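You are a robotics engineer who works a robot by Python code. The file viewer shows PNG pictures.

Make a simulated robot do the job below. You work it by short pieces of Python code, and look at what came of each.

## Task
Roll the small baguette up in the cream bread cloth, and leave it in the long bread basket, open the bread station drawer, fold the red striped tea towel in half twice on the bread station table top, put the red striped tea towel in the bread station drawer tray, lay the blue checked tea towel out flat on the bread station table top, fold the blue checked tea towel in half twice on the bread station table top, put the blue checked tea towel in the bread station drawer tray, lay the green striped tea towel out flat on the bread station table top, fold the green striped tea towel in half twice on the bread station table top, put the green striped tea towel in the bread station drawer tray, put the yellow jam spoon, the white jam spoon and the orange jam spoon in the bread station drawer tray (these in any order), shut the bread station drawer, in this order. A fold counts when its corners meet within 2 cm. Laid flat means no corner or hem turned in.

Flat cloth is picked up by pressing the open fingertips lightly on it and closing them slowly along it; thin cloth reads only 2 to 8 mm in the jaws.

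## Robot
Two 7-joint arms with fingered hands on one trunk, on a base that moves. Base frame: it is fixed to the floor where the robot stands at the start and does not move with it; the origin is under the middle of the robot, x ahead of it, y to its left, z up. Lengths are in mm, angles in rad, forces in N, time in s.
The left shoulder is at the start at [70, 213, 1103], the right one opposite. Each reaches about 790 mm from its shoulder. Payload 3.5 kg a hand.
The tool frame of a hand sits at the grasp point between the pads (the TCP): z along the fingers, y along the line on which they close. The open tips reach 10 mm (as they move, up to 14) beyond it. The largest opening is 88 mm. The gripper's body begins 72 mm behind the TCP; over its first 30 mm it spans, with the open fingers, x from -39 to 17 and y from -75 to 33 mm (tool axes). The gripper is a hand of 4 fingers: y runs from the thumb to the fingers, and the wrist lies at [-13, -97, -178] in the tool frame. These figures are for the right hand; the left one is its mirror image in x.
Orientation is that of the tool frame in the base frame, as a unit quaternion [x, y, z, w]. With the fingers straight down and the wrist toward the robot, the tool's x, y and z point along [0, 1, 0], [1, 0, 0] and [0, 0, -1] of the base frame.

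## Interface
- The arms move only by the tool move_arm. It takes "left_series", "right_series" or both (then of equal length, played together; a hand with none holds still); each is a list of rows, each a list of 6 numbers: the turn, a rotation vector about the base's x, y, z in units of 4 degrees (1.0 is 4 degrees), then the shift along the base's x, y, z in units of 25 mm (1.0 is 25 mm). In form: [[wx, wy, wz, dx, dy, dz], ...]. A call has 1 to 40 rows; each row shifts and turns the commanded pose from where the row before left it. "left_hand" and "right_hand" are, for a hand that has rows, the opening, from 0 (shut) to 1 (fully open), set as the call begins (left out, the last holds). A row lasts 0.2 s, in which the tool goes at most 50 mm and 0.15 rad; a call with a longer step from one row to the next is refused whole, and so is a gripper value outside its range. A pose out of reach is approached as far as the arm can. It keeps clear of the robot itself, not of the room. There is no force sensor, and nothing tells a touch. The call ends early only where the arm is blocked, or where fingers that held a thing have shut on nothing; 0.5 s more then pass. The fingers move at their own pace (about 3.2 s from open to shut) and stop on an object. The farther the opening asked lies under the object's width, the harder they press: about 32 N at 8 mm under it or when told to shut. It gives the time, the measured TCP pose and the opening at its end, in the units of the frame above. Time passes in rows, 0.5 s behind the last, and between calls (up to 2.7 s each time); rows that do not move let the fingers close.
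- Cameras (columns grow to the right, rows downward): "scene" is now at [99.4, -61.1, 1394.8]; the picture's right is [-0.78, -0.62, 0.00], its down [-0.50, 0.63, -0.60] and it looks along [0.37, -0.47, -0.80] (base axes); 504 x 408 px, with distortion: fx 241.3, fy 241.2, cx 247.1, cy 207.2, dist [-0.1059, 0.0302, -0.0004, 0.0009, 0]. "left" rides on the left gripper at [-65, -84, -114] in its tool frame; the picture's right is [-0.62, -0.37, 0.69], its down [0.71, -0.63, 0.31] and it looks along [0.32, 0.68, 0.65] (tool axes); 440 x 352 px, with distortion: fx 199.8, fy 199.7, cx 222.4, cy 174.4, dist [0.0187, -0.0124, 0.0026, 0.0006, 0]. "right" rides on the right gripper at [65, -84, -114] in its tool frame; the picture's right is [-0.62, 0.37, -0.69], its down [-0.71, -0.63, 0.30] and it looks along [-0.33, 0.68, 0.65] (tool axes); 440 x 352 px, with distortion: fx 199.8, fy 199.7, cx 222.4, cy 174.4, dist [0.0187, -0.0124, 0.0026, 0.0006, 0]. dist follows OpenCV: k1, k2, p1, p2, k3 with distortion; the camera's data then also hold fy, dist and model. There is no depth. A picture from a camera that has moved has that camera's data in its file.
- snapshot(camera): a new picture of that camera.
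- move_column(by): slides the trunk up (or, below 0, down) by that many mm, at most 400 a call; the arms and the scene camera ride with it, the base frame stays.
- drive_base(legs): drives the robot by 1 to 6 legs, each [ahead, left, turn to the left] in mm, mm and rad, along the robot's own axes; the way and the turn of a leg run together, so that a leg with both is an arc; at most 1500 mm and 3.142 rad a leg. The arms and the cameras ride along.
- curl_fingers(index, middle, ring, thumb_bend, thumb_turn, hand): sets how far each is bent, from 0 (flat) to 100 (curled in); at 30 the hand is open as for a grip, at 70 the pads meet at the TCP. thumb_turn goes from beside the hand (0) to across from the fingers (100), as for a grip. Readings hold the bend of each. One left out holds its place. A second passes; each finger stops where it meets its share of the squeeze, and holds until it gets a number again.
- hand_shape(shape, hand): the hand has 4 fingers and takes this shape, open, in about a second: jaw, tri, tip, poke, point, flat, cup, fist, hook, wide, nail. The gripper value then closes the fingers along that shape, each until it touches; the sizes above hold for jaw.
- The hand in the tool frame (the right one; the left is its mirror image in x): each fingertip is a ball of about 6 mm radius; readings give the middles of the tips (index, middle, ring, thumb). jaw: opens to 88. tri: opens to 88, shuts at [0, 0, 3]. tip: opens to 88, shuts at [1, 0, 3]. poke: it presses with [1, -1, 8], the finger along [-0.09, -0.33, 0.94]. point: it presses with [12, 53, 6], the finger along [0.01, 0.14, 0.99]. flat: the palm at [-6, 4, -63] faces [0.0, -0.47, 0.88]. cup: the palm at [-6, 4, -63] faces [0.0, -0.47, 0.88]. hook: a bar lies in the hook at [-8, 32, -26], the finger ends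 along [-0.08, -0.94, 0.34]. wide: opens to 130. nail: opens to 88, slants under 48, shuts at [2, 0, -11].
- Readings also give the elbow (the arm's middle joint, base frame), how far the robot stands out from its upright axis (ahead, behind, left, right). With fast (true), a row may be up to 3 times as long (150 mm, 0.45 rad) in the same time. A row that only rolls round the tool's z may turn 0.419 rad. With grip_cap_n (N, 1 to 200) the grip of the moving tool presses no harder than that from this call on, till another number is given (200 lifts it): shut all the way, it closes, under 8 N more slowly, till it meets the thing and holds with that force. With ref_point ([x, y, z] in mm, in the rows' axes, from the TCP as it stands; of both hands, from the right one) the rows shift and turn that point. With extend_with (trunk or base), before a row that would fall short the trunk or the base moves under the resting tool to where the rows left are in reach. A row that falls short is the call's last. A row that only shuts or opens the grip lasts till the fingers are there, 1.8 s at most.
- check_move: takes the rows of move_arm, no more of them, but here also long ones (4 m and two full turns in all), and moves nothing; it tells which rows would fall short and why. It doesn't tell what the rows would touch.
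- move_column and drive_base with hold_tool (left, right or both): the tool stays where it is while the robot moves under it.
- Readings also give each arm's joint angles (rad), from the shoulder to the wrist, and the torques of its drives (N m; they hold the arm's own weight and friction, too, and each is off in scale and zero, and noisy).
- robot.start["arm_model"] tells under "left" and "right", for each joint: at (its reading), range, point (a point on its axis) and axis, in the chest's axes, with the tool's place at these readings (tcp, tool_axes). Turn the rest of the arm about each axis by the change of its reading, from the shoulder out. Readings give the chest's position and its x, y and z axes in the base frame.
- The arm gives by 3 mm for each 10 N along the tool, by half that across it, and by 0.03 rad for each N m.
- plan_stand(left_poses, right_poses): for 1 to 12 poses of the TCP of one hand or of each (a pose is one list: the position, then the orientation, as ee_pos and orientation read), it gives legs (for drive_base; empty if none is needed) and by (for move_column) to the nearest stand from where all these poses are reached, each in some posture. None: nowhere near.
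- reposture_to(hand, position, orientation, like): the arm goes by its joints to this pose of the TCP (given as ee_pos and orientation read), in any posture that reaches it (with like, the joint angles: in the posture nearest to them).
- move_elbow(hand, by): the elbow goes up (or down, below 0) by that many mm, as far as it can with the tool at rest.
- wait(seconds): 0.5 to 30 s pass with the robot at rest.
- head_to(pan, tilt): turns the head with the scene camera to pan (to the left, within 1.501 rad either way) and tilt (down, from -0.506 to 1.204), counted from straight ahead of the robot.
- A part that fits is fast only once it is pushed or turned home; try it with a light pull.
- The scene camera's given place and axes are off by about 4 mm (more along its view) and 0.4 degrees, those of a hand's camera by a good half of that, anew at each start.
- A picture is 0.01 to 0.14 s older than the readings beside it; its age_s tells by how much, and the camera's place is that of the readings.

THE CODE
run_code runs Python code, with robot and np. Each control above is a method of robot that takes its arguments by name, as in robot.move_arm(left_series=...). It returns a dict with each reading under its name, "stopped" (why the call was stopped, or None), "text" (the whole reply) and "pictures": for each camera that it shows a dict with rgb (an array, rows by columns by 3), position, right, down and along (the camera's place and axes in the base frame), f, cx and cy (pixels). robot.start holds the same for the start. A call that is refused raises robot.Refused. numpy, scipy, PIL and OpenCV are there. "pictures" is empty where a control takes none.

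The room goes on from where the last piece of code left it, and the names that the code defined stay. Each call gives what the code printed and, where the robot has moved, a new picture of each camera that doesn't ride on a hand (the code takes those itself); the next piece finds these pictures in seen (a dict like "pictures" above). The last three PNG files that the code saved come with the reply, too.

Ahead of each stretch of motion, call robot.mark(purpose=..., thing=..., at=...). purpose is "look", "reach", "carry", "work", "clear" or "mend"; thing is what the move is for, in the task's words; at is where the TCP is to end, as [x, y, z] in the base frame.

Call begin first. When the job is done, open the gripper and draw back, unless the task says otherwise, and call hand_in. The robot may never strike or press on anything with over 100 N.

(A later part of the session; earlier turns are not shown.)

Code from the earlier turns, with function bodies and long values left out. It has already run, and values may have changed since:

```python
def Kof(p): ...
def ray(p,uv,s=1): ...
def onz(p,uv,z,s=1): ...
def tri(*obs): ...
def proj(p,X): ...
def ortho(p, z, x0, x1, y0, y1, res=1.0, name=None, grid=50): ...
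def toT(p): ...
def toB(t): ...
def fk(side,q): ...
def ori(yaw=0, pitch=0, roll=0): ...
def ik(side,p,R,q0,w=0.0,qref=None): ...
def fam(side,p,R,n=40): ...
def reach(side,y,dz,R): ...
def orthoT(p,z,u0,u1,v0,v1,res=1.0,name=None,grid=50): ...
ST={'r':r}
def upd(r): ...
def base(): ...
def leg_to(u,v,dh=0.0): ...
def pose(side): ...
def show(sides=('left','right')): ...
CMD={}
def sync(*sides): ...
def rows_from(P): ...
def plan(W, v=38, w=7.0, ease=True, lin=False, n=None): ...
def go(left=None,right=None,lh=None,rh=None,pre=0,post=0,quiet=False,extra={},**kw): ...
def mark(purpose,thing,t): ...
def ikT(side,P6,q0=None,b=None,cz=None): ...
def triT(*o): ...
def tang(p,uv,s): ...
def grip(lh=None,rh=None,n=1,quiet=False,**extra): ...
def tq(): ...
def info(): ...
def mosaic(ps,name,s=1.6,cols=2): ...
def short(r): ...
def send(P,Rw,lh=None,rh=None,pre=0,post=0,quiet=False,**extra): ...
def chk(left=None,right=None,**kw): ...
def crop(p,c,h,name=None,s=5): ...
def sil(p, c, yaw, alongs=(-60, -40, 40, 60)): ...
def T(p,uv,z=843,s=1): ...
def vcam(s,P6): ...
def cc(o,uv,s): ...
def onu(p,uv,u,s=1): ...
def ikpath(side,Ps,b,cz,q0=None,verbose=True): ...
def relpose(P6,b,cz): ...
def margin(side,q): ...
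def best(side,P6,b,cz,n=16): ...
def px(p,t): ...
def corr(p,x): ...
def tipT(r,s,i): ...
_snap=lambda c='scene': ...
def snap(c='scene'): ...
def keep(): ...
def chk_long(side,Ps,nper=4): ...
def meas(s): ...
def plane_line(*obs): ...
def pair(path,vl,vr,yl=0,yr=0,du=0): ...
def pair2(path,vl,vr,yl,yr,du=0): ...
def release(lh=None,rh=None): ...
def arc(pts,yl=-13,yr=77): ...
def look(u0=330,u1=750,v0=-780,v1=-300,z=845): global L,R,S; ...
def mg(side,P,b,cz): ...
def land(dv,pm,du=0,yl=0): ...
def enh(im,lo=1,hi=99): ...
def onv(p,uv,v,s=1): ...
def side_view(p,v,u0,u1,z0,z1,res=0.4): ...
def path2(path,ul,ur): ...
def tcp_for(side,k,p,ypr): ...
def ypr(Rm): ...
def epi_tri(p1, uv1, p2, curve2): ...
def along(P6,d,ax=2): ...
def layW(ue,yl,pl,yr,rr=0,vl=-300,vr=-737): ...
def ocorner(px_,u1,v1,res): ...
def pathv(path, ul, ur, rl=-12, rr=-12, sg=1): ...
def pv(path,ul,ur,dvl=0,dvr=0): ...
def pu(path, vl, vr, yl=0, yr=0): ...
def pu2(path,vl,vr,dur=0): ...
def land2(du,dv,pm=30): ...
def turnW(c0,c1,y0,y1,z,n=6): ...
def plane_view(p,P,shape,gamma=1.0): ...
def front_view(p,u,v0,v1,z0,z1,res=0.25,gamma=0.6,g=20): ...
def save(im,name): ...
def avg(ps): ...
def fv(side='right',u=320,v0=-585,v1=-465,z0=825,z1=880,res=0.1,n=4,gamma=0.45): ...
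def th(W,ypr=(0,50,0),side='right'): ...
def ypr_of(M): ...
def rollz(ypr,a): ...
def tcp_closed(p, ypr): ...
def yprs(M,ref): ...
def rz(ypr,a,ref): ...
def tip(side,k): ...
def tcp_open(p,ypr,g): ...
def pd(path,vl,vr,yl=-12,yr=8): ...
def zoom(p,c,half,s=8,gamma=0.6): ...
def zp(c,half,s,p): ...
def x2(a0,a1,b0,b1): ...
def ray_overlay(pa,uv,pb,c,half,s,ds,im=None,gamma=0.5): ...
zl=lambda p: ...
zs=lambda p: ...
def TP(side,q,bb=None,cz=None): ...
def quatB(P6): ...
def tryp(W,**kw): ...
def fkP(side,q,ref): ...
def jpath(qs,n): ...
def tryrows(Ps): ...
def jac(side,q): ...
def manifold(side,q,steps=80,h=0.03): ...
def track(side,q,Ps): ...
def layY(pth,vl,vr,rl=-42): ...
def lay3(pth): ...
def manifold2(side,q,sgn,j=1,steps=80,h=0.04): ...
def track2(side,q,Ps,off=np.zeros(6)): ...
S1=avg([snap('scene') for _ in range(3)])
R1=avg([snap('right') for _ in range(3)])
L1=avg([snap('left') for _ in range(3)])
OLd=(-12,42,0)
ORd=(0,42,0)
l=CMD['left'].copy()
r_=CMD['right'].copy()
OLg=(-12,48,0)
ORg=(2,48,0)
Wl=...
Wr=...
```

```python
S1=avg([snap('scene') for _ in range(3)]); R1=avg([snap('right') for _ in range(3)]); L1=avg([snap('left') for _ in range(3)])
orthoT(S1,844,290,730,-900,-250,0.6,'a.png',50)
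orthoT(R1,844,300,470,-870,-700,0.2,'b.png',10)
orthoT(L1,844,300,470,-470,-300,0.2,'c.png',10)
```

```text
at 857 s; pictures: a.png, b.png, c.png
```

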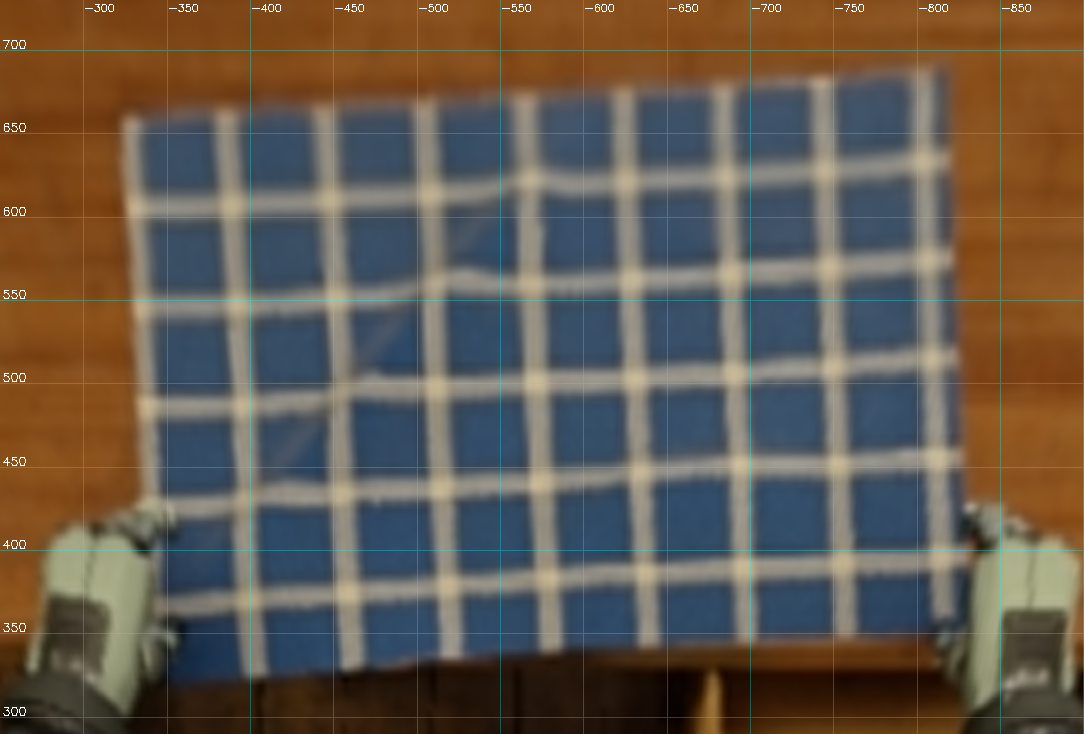

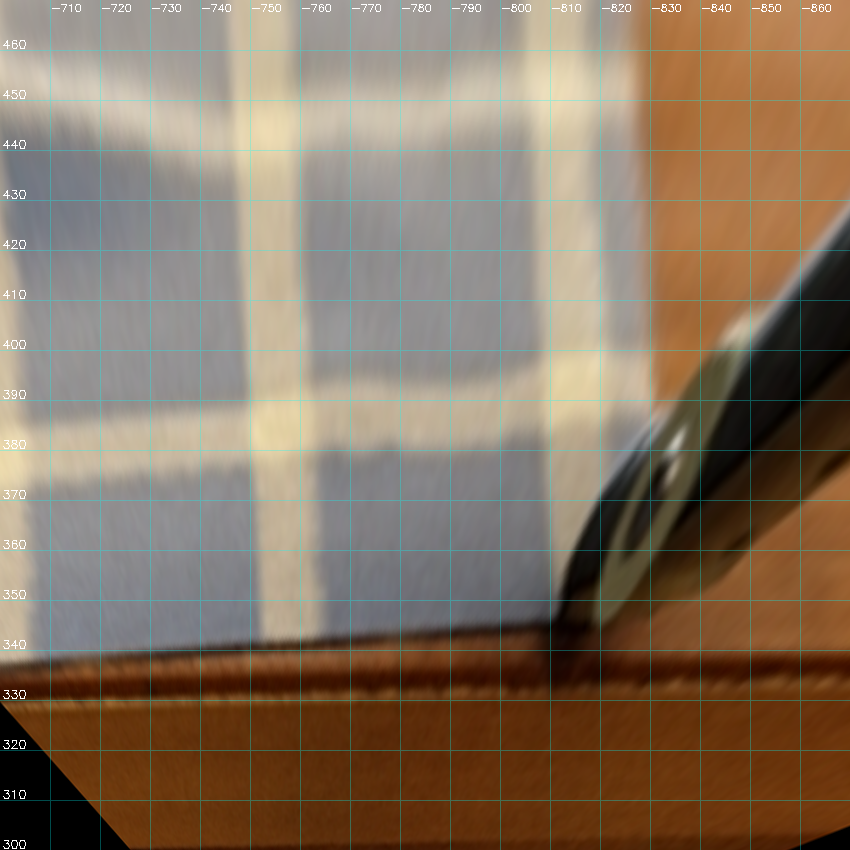

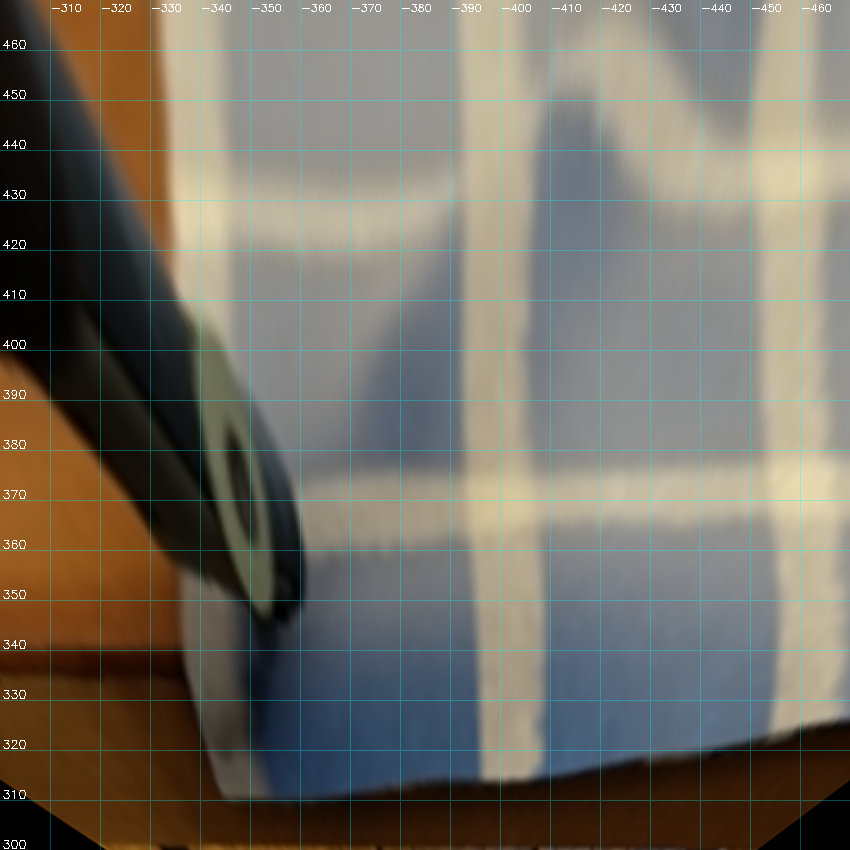

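```python
mark('mend','blue checked tea towel',[368,-812,866])
OR4=(0,36,0)
Wr=[tcp_open(p,o,0.44) for p,o in (([352,-814,862],ORd),([379,-812,862],OR4),([379,-812,846],OR4))]
go(right=Wr,v=16,post=1,quiet=True); print(tip('right',3),ST['r']['right_finger_gap'],(meas('right')-CMD['right']).round(1))
r_=CMD['right'].copy(); r_[0]-=29; r_[1]-=2
go(right=[list(r_)],v=7,post=1); print(tip('right',3))
S1=avg([snap('scene') for _ in range(3)]); R1=avg([snap('right') for _ in range(3)])
orthoT(S1,844,290,730,-900,-250,0.6,'a.png',50)
orthoT(R1,844,300,470,-870,-700,0.2,'b.png',10)
```

```text
[ 380.84 -812.96  848.31] 35.7 [ 0.8 -0.6  1.8 -0.3  0.2  0.3]
t 860.4 stopped None base [-148.63 -564.      0.01] chest z 1223.2
  right [ 369.7 -814.3  865. ] ypr [-0.3 36.3  0.2] gap 37.4 bend [52.0, 93.0, 95.0, 53.0, 100.0] elbow [   60. -1009.  1105.] q [ 0.92  1.    1.16  1.87 -1.    0.72 -2.08]
   err right [ 0.6 -0.3  2.1 -0.3  0.3  0.2]
[ 351.03 -814.71  849.19]
at 860 s; pictures: scene, a.png, b.png
```

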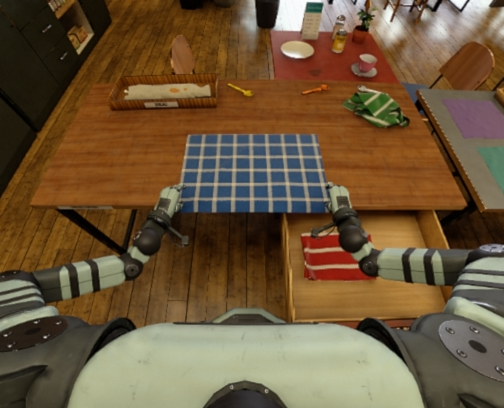

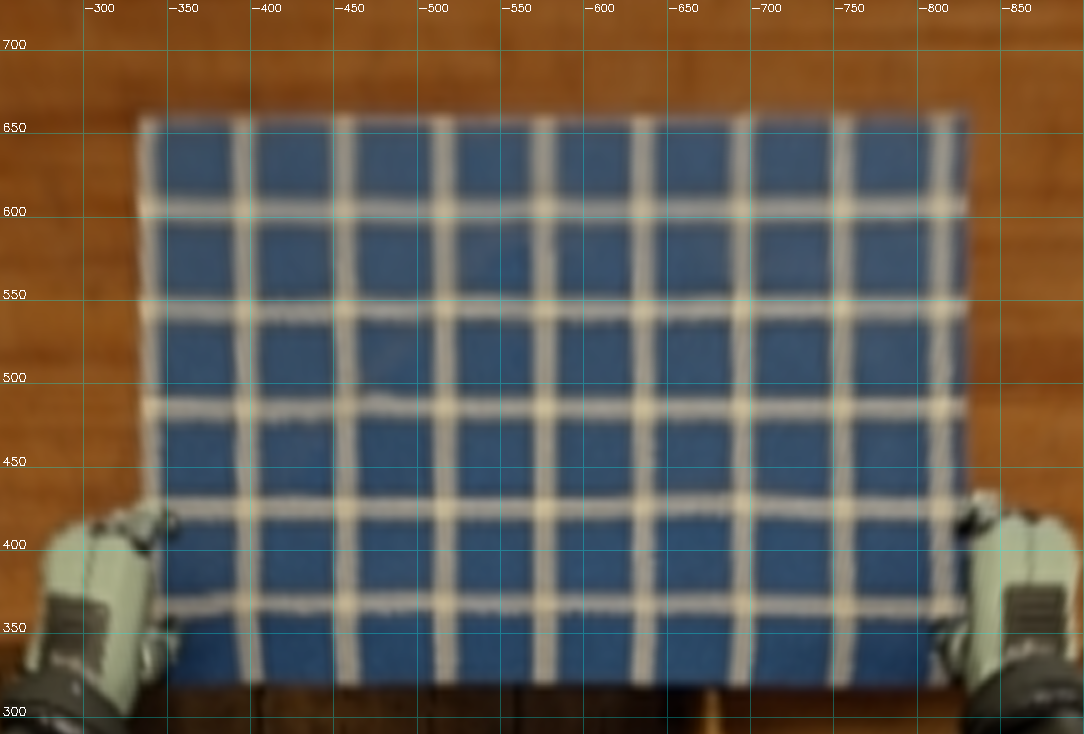

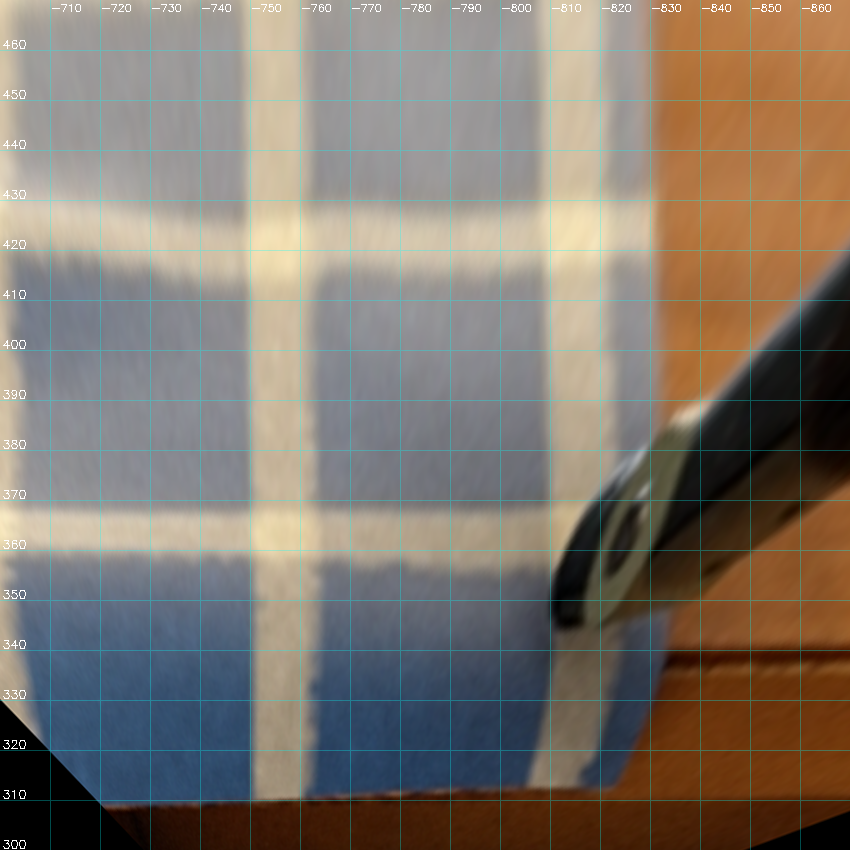

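```python
mark('reach','blue checked tea towel',[322,-818,843])
Wl=[tcp_open(p,o,0.5) for p,o in (([349,-355,866],OLd),([308,-352,866],(-12,46,0)),([298,-351,838],OLg),([304,-351,821],OLg))]
Wr=[tcp_open(p,o,0.5) for p,o in (([349,-814,866],(0,38,0)),([308,-817,866],(1,44,0)),([298,-818,838],ORg),([304,-818,821],ORg))]
if chk(left=Wl,right=Wr,v=22,w=8):
    go(left=Wl,right=Wr,lh=0.5,rh=0.5,v=22,w=8,post=1)
    print(tip('left',3),tip('right',3))
    save(fv('right',322,-850,-740,805,870),'a.png'); save(fv('left',322,-430,-320,805,870),'b.png')
```

```text
7 rows: every row is in reach
t 862.2 stopped None base [-148.63 -564.      0.01] chest z 1222.8
  left [ 320.8 -354.   842.7] ypr [-12.1  48.2  -0.2] gap 43.7 bend [50.0, 93.0, 95.0, 50.0, 100.0] elbow [  -5. -128. 1040.] q [ 0.39  0.94  1.58  1.79 -1.08  0.2  -2.34]
  right [ 322.  -817.7  843.8] ypr [ 1.8 47.9  0.2] gap 44.3 bend [50.0, 93.0, 95.0, 49.0, 100.0] elbow [  17. -997. 1051.] q [ 0.54  0.94  1.33  1.76 -1.34  0.38 -2.3 ]
   err left [ 0.3  0.6 -0.8 -0.1  0.2 -0.2]
   err right [ 1.1 -0.3  0.3 -0.2 -0.1  0.2]
[ 303.42 -351.06  819.42] [ 305.4  -818.49  820.51]
at 862 s; pictures: scene, a.png, b.png
```

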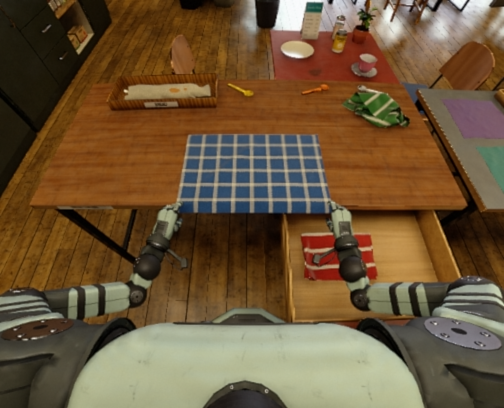

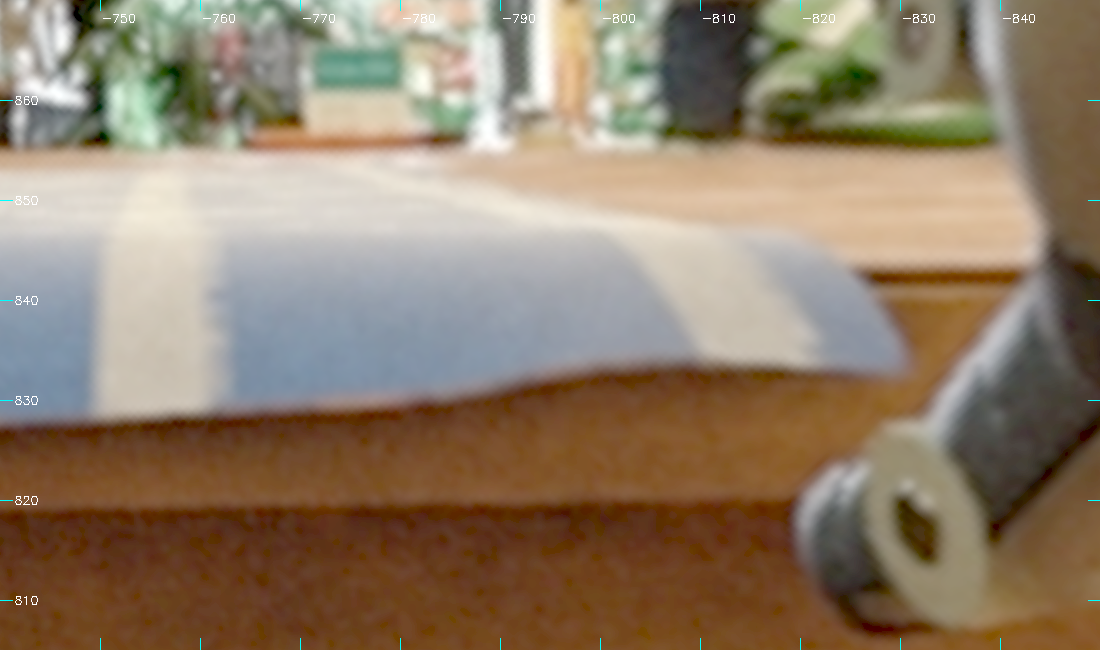

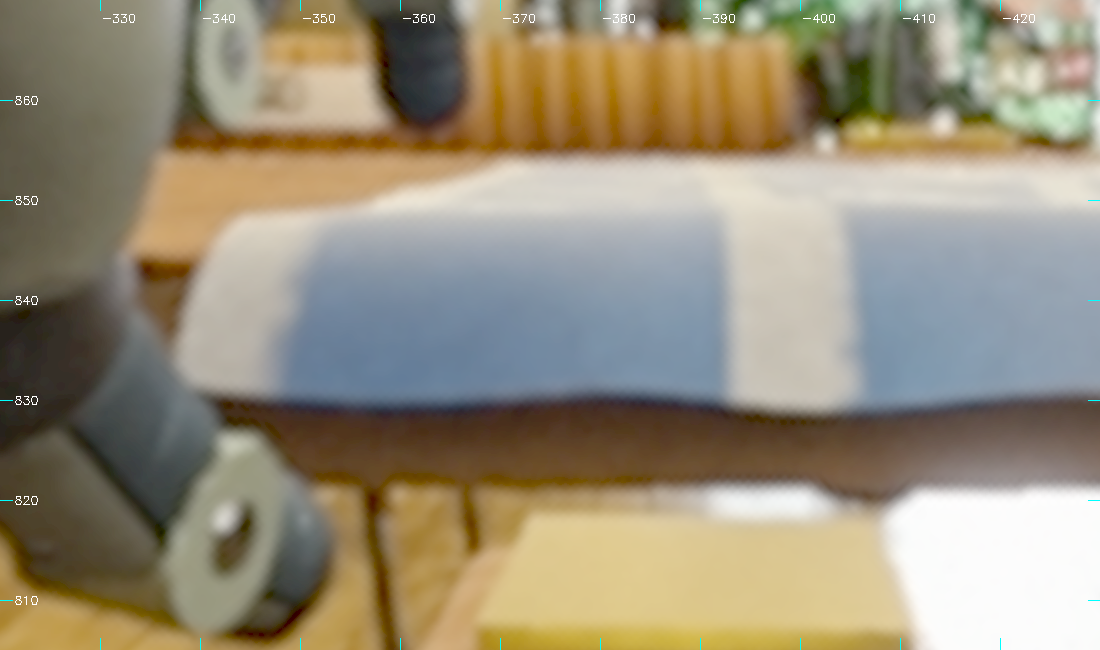

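```python
def flat2(pl,pr,OL_,OR_,zin=817.5,u=333,zup=844,g=0.5,close=True):
    Wl=[tcp_open(p,OL_,g) for p in ([316,pl,zin],[u,pl,zin+1],[u,pl,zup-8],[u,pl,zup])]
    Wr=[tcp_open(p,OR_,g) for p in ([316,pr,zin],[u-1,pr,zin+1],[u-1,pr,zup-8],[u-1,pr,zup])]
    return Wl,Wr
Wl,Wr=flat2(-351,-816.5,OLg,ORg)
if chk(left=Wl,right=Wr,v=11):
    go(left=Wl,right=Wr,v=11,post=1)
    print(tip('left',3),tip('right',3))
    save(fv('right',322,-850,-740,815,880),'a.png'); save(fv('left',322,-430,-320,815,880),'b.png')
```

```text
7 rows: every row is in reach
t 864.1 stopped None base [-148.63 -564.      0.01] chest z 1223.1
  left [ 349.9 -354.1  865.9] ypr [-12.1  48.1  -0.1] gap 43.7 bend [50.0, 93.0, 95.0, 50.0, 100.0] elbow [   9. -124. 1052.] q [ 0.48  0.96  1.59  1.81 -1.    0.26 -2.3 ]
  right [ 349.7 -816.7  867.3] ypr [ 1.8 47.8 -0. ] gap 44.3 bend [50.0, 93.0, 95.0, 49.0, 100.0] elbow [   22. -1002.  1062.] q [ 0.58  0.97  1.42  1.8  -1.22  0.42 -2.29]
   err left [ 0.4  0.4 -0.6 -0.1  0.1 -0.1]
   err right [ 0.8 -0.8  0.8 -0.2 -0.2 -0. ]
[ 332.44 -351.14  842.64] [ 333.07 -817.51  844.06]
at 864 s; pictures: scene, a.png, b.png
```

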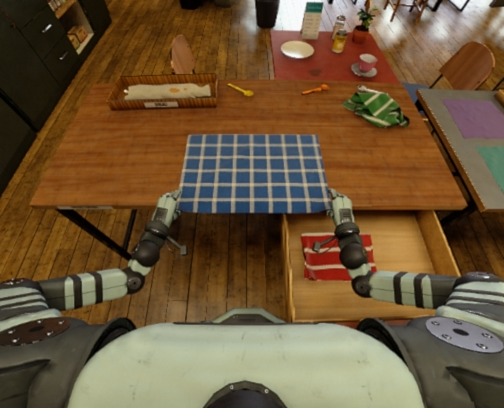

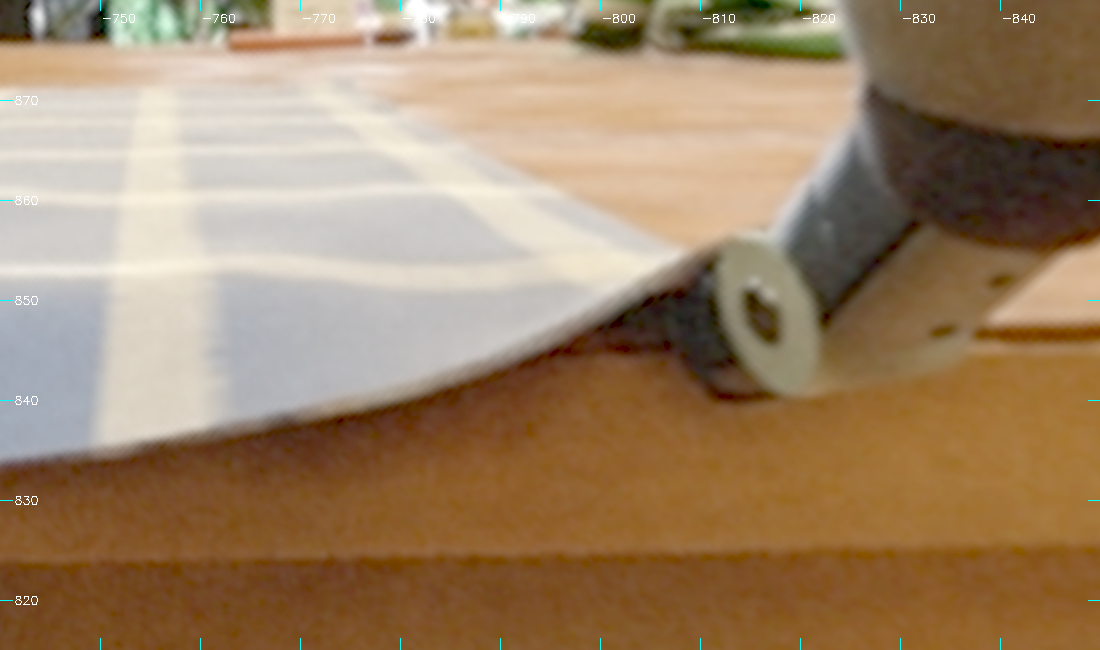

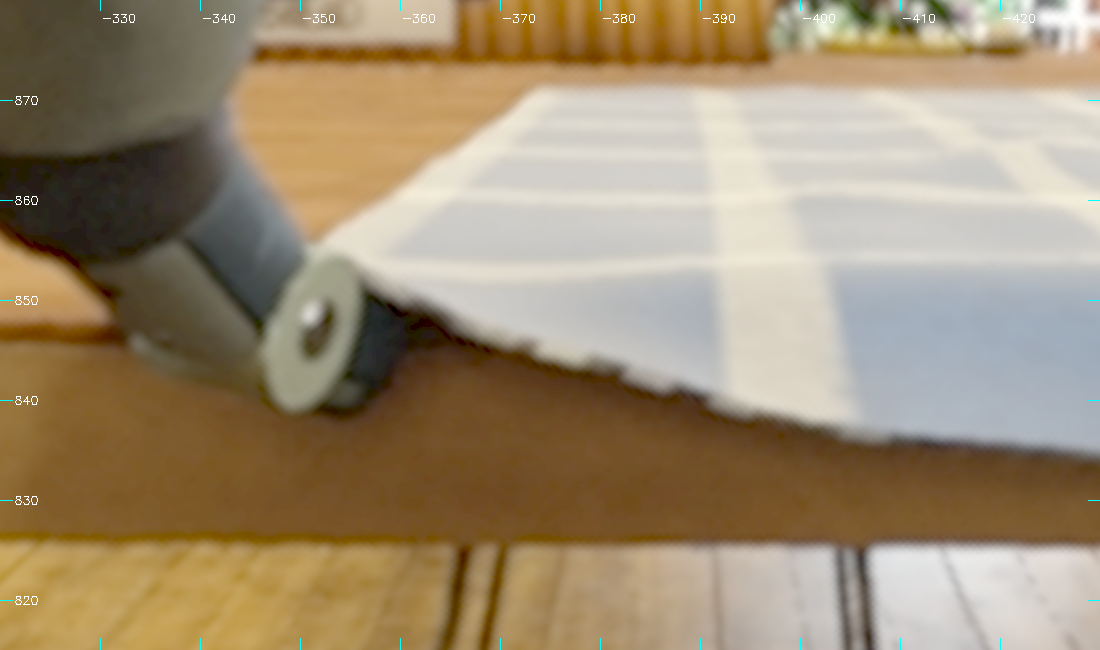

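```python
go(left=[tcp_closed([333,-351,845],OLg)],right=[tcp_closed([332,-816.5,844.5],ORg)],lh=0,rh=0,n=8,post=3,extra=dict(grip_cap_n=9),quiet=True)
grip(lh=0,rh=0,grip_cap_n=9)
save(fv('right',325,-850,-740,815,880),'a.png'); save(fv('left',325,-430,-320,815,880),'b.png')
S1=avg([snap('scene') for _ in range(3)]); orthoT(S1,844,290,730,-900,-250,0.6,'c.png',50)
```

```text
t 867.7 stopped None base [-148.63 -564.      0.01] chest z 1223.1
  left [ 334.  -350.3  850.4] ypr [-12.1  48.1  -0.1] gap 0.0 bend [69.0, 100.0, 100.0, 70.0, 100.0] elbow [   3. -125. 1047.] q [ 0.44  0.95  1.57  1.78 -1.05  0.22 -2.31]
  right [ 334.  -817.3  851.1] ypr [ 1.8 47.8 -0. ] gap 0.0 bend [70.0, 100.0, 100.0, 70.0, 100.0] elbow [  17. -999. 1054.] q [ 0.53  0.96  1.39  1.77 -1.28  0.39 -2.29]
   tips [[-2.5, 3.2, 4.5], [7.5, -3.0, -47.4], [20.7, -4.6, -54.7], [-0.4, -7.1, 4.1]] err [-0.1  0.9 -1.  -0.1  0.1 -0.1]
   tips [[2.2, 2.6, 3.1], [-6.9, -2.2, -47.3], [-21.1, -5.4, -53.7], [-2.7, -4.7, 2.9]] err [ 0.9 -0.8  0.2 -0.2 -0.2 -0. ]
at 868 s; pictures: scene, a.png, b.png, c.png
```

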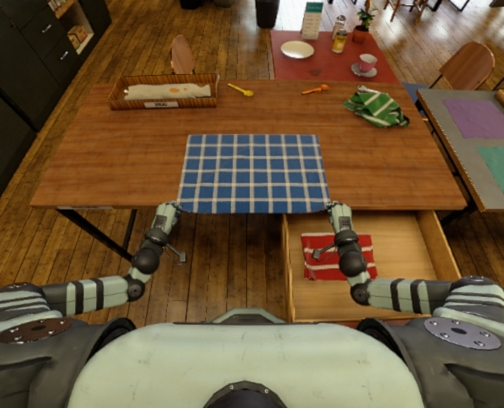

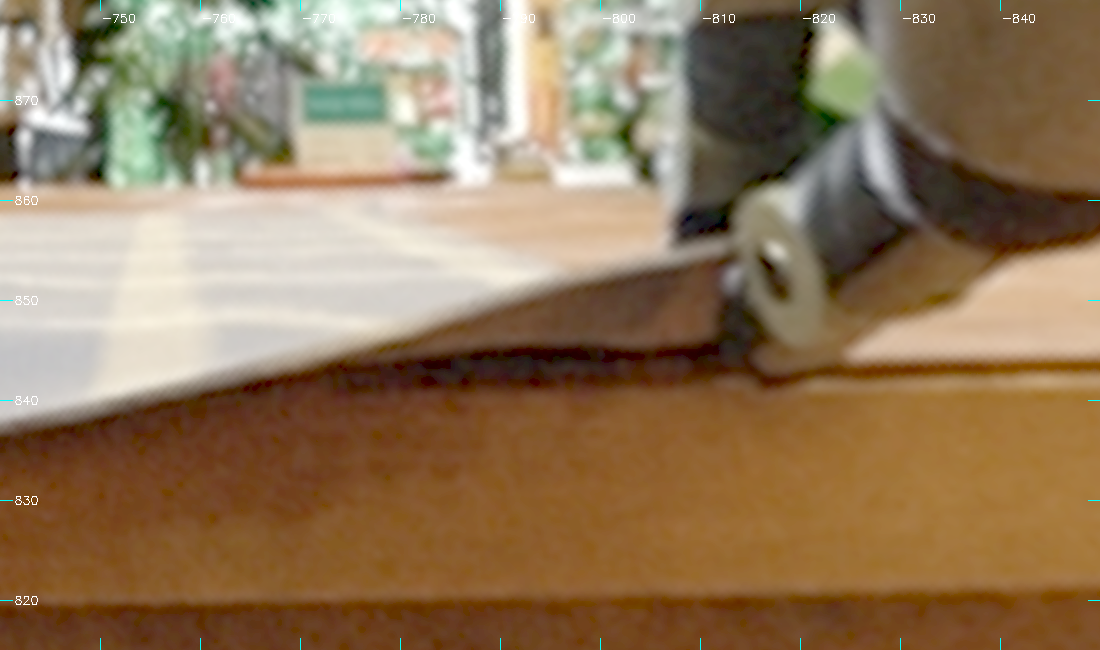

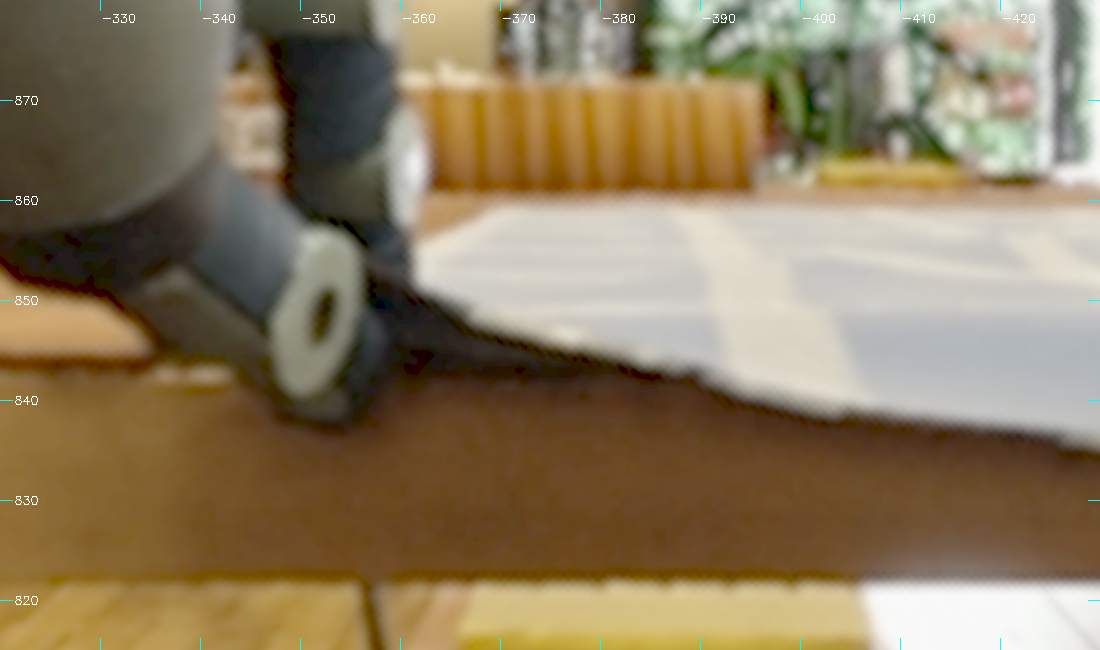

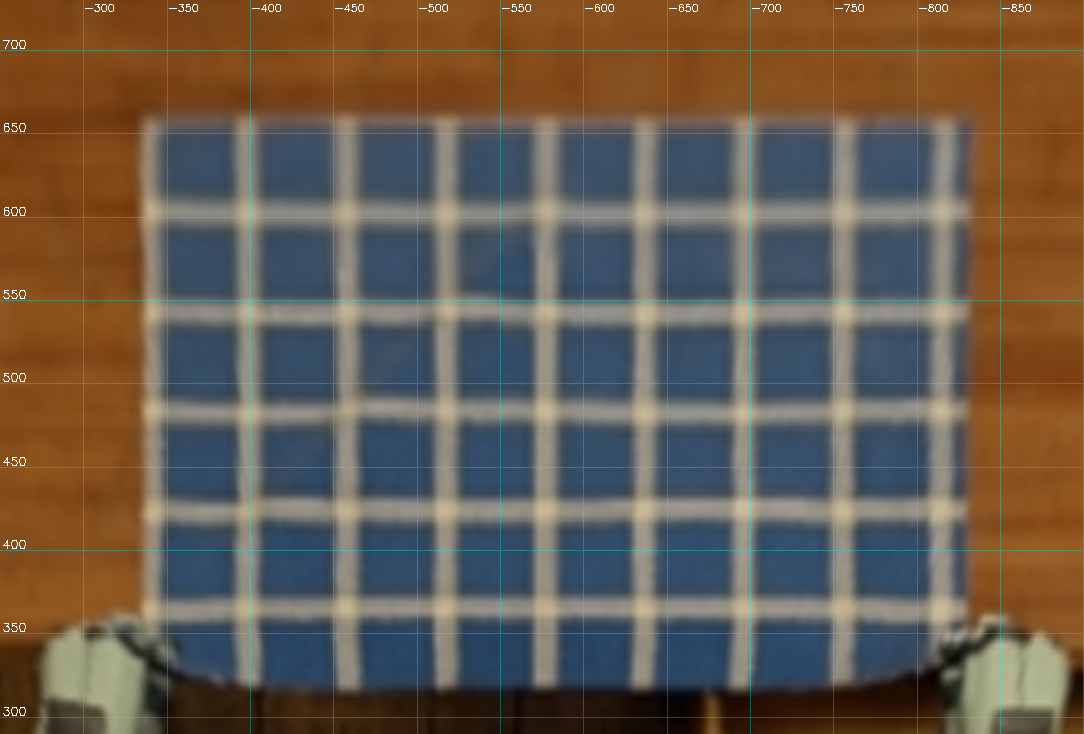

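```python
for bu in (-14,-50):
    b=[bu,-564,0]
    for p in (-10,0,10,20):
        print(bu,p,[mg('left',[648,-351,860,y,p,0],b,1223) for y in (-12,0)],[mg('right',[648,-817,860,y,p,0],b,1223) for y in (0,8)])
```

```text
-14 -10 [0.71, 0.64] [0.75, 0.73]
-14 0 [0.86, 0.87] [0.83, 0.93]
-14 10 [1.04, 0.95] [1.06, 1.11]
-14 20 [1.1, 0.92] [0.94, 1.11]
-50 -10 [0.22, 0.39] [0.28, 0.16]
-50 0 [0.68, 0.71] [0.73, 0.71]
-50 10 [0.92, 0.91] [0.94, 0.82]
-50 20 [0.83, 0.81] [0.93, 1.04]
at 868 s; pictures: none, as the robot has not moved
```

```python
vl,vr=CMD['left'][1],CMD['right'][1]; print(vl,vr)
def pf(path,yl=-12,yr=2,dv=0): return dict(left=[[u,vl+dv,z,yl,p,0] for u,z,p in path],right=[[u,vr+dv,z,yr,p,0] for u,z,p in path])
W=pf([(348,872,44),(400,928,30),(455,984,18),(483,1006,12)])
mark('work','blue checked tea towel',[648,vr,858])
if chk(**W,v=26,w=7):
    go(**W,v=26,w=7,post=2,extra=dict(grip_cap_n=7))
    print(ST['r']['left_fingertips'],ST['r']['right_fingertips'])
    S1=snap('scene'); L1=snap('left'); R1=snap('right')
    save(zoom(S1,(252,160),100,5),'a.png')
    save(zoom(L1,(280,200),150,3.5),'b.png')
    save(zoom(R1,(160,200),150,3.5),'c.png')
```

```text
-351.22438067644674 -816.462336063706
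10 rows: every row is in reach
t 870.3 stopped None base [-148.63 -564.      0.01] chest z 1222.1
  left [ 483.1 -351.  1005.2] ypr [-12.1  11.9   0. ] gap 0.0 bend [68.0, 100.0, 100.0, 70.0, 100.0] elbow [ 134. -148. 1175.] q [ 1.31  0.83  1.94  1.59  0.9   0.51 -1.35]
  right [ 483.2 -817.8 1006.7] ypr [ 1.8 12.   0.1] gap 0.0 bend [73.0, 100.0, 100.0, 70.0, 100.0] elbow [ 124. -989. 1192.] q [ 1.38  0.91  1.83  1.61  0.9   0.56 -1.18]
   err left [ 0.1  0.3 -0.8 -0.1 -0.1  0. ]
   err right [ 0.2 -1.4  0.7 -0.2 -0.   0.1]
[[-1.0, 3.3, 3.1], [7.2, -1.7, -48.8], [21.1, -3.9, -54.3], [0.8, -7.0, 3.2]] [[3.4, -4.9, 1.0], [-8.4, -1.0, -49.0], [-20.9, -3.0, -54.9], [-8.5, 0.5, 1.0]]
at 871 s; pictures: scene, a.png, b.png, c.png
```

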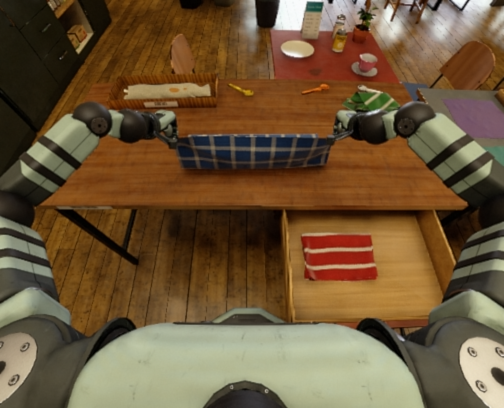

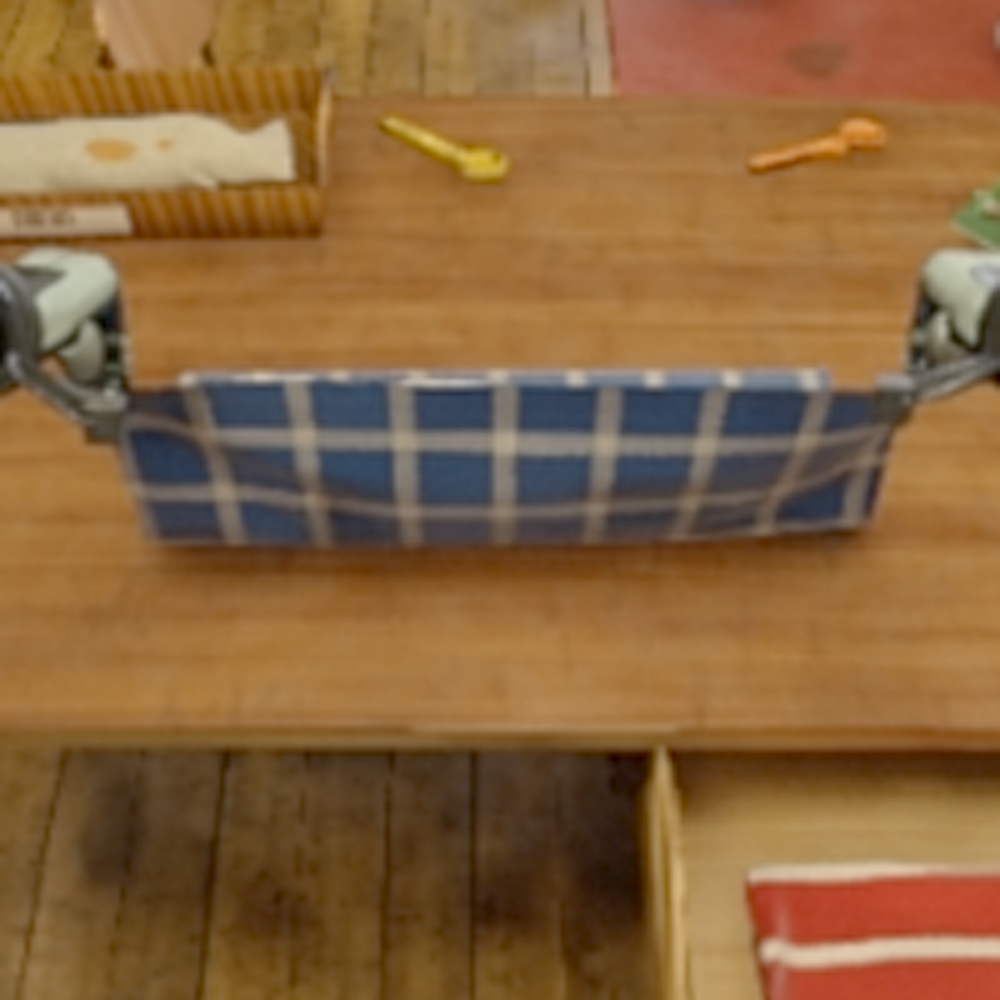

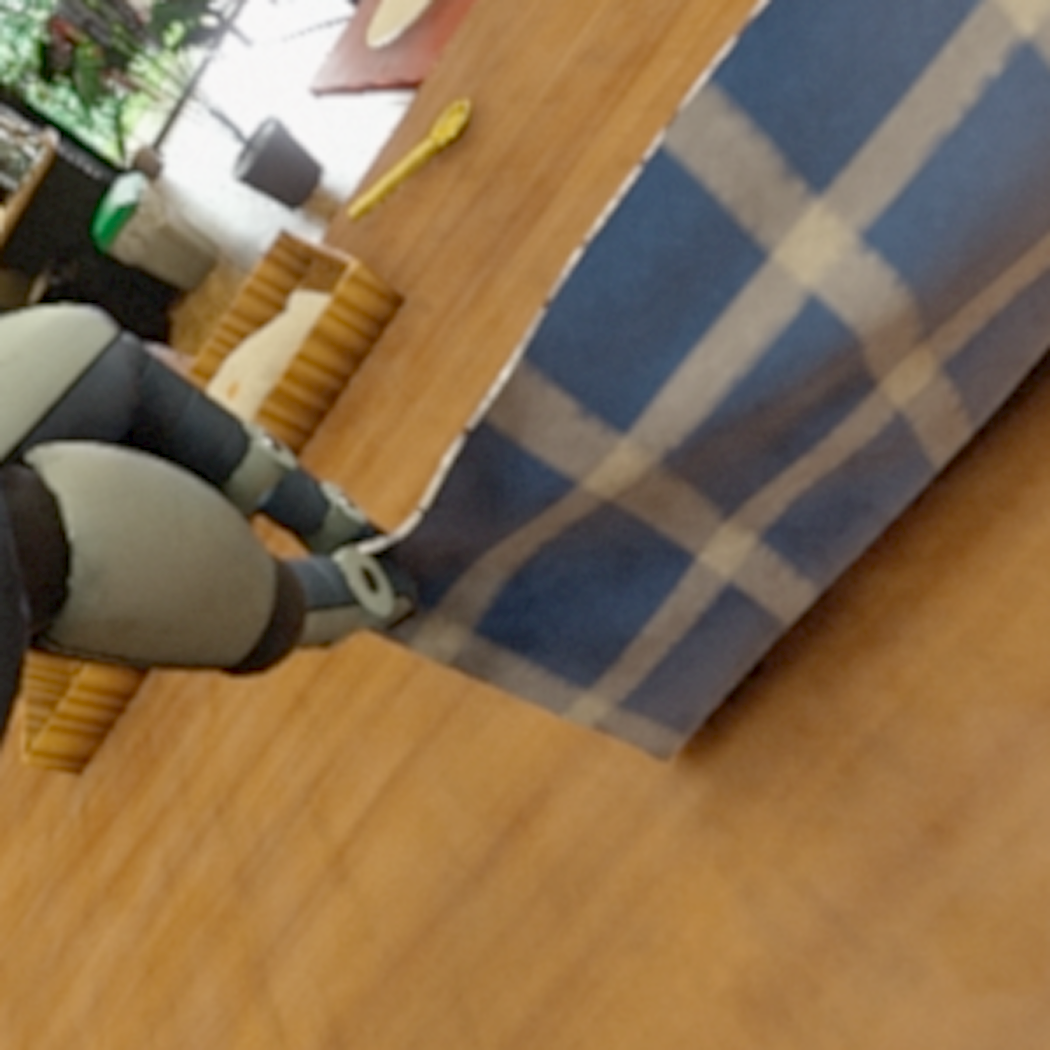

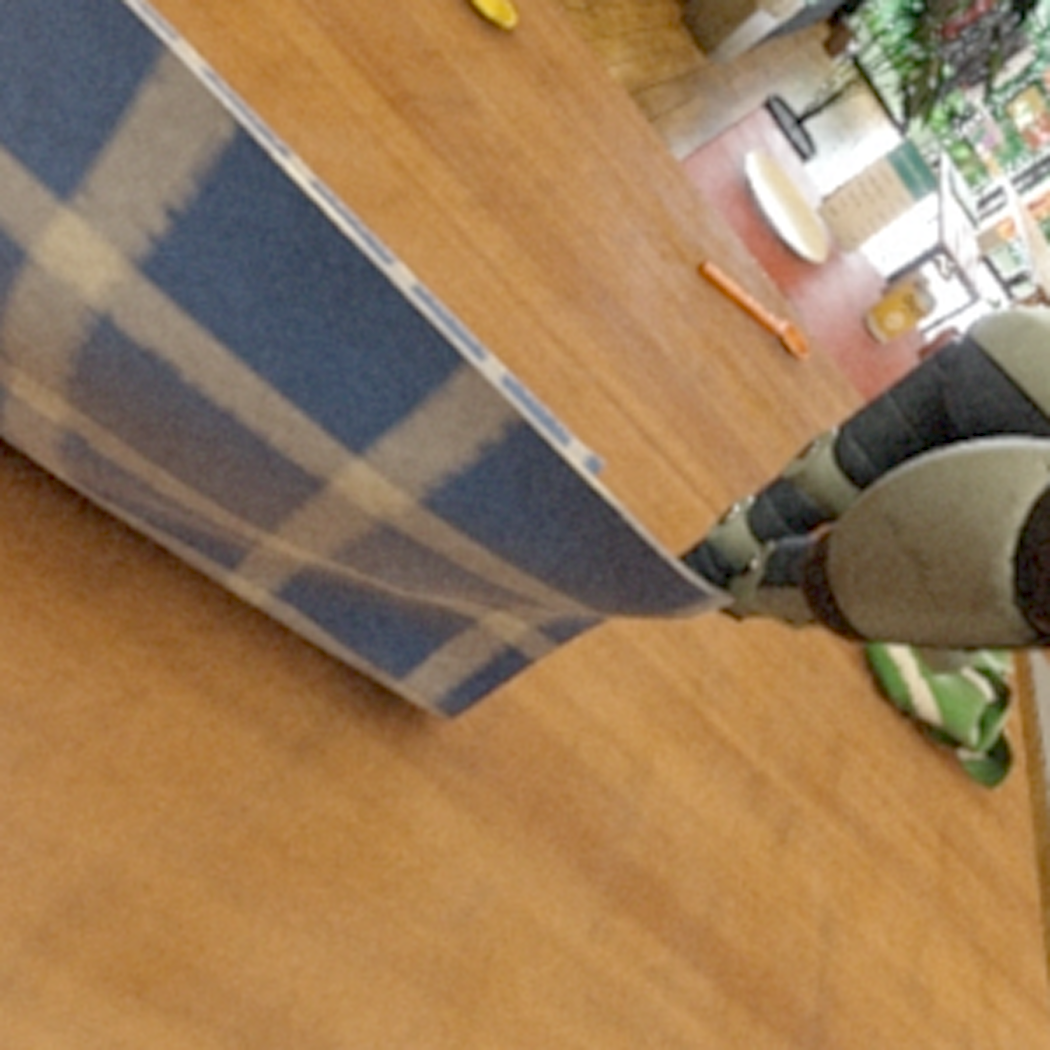

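```python
r_=CMD['right'].copy(); r_[1]+=4
go(right=[list(r_)],v=8,quiet=True)
cl,cr=CMD['left'].copy(),CMD['right'].copy()
r=upd(robot.drive_base(legs=[leg_to(-20,-564)],hold_tool='both')); sync(); show()
print(r['left_fingertips'],r['right_fingertips'])
S1=snap('scene'); R1=snap('right')
save(zoom(S1,(252,200),115,4.5),'a.png')
save(zoom(R1,(190,215),70,7,0.5),'c.png')
```

```text
t 875.2 stopped None base [ -20.88 -563.1     0.  ] chest z 1222.3
  left [ 481.8 -350.2 1005.2] ypr [-11.8  12.1   0.1] gap 0.0 bend [68.0, 100.0, 100.0, 70.0, 100.0] elbow [ 197.  -95. 1183.] q [ 1.24  1.12  1.96  2.19  1.04  0.65 -0.99]
  right [ 482.8 -812.9 1006.2] ypr [ 2. 12.  0.] gap 0.0 bend [73.0, 100.0, 100.0, 70.0, 100.0] elbow [  187. -1035.  1196.] q [ 1.32  1.17  1.87  2.19  1.09  0.71 -0.83]
[[-1.0, 3.3, 3.1], [7.2, -1.7, -48.8], [21.1, -3.9, -54.3], [0.8, -7.0, 3.2]] [[3.4, -4.9, 1.0], [-8.4, -1.0, -49.0], [-20.9, -3.0, -54.9], [-8.5, 0.5, 1.0]]
at 875 s; pictures: scene, a.png, c.png
```

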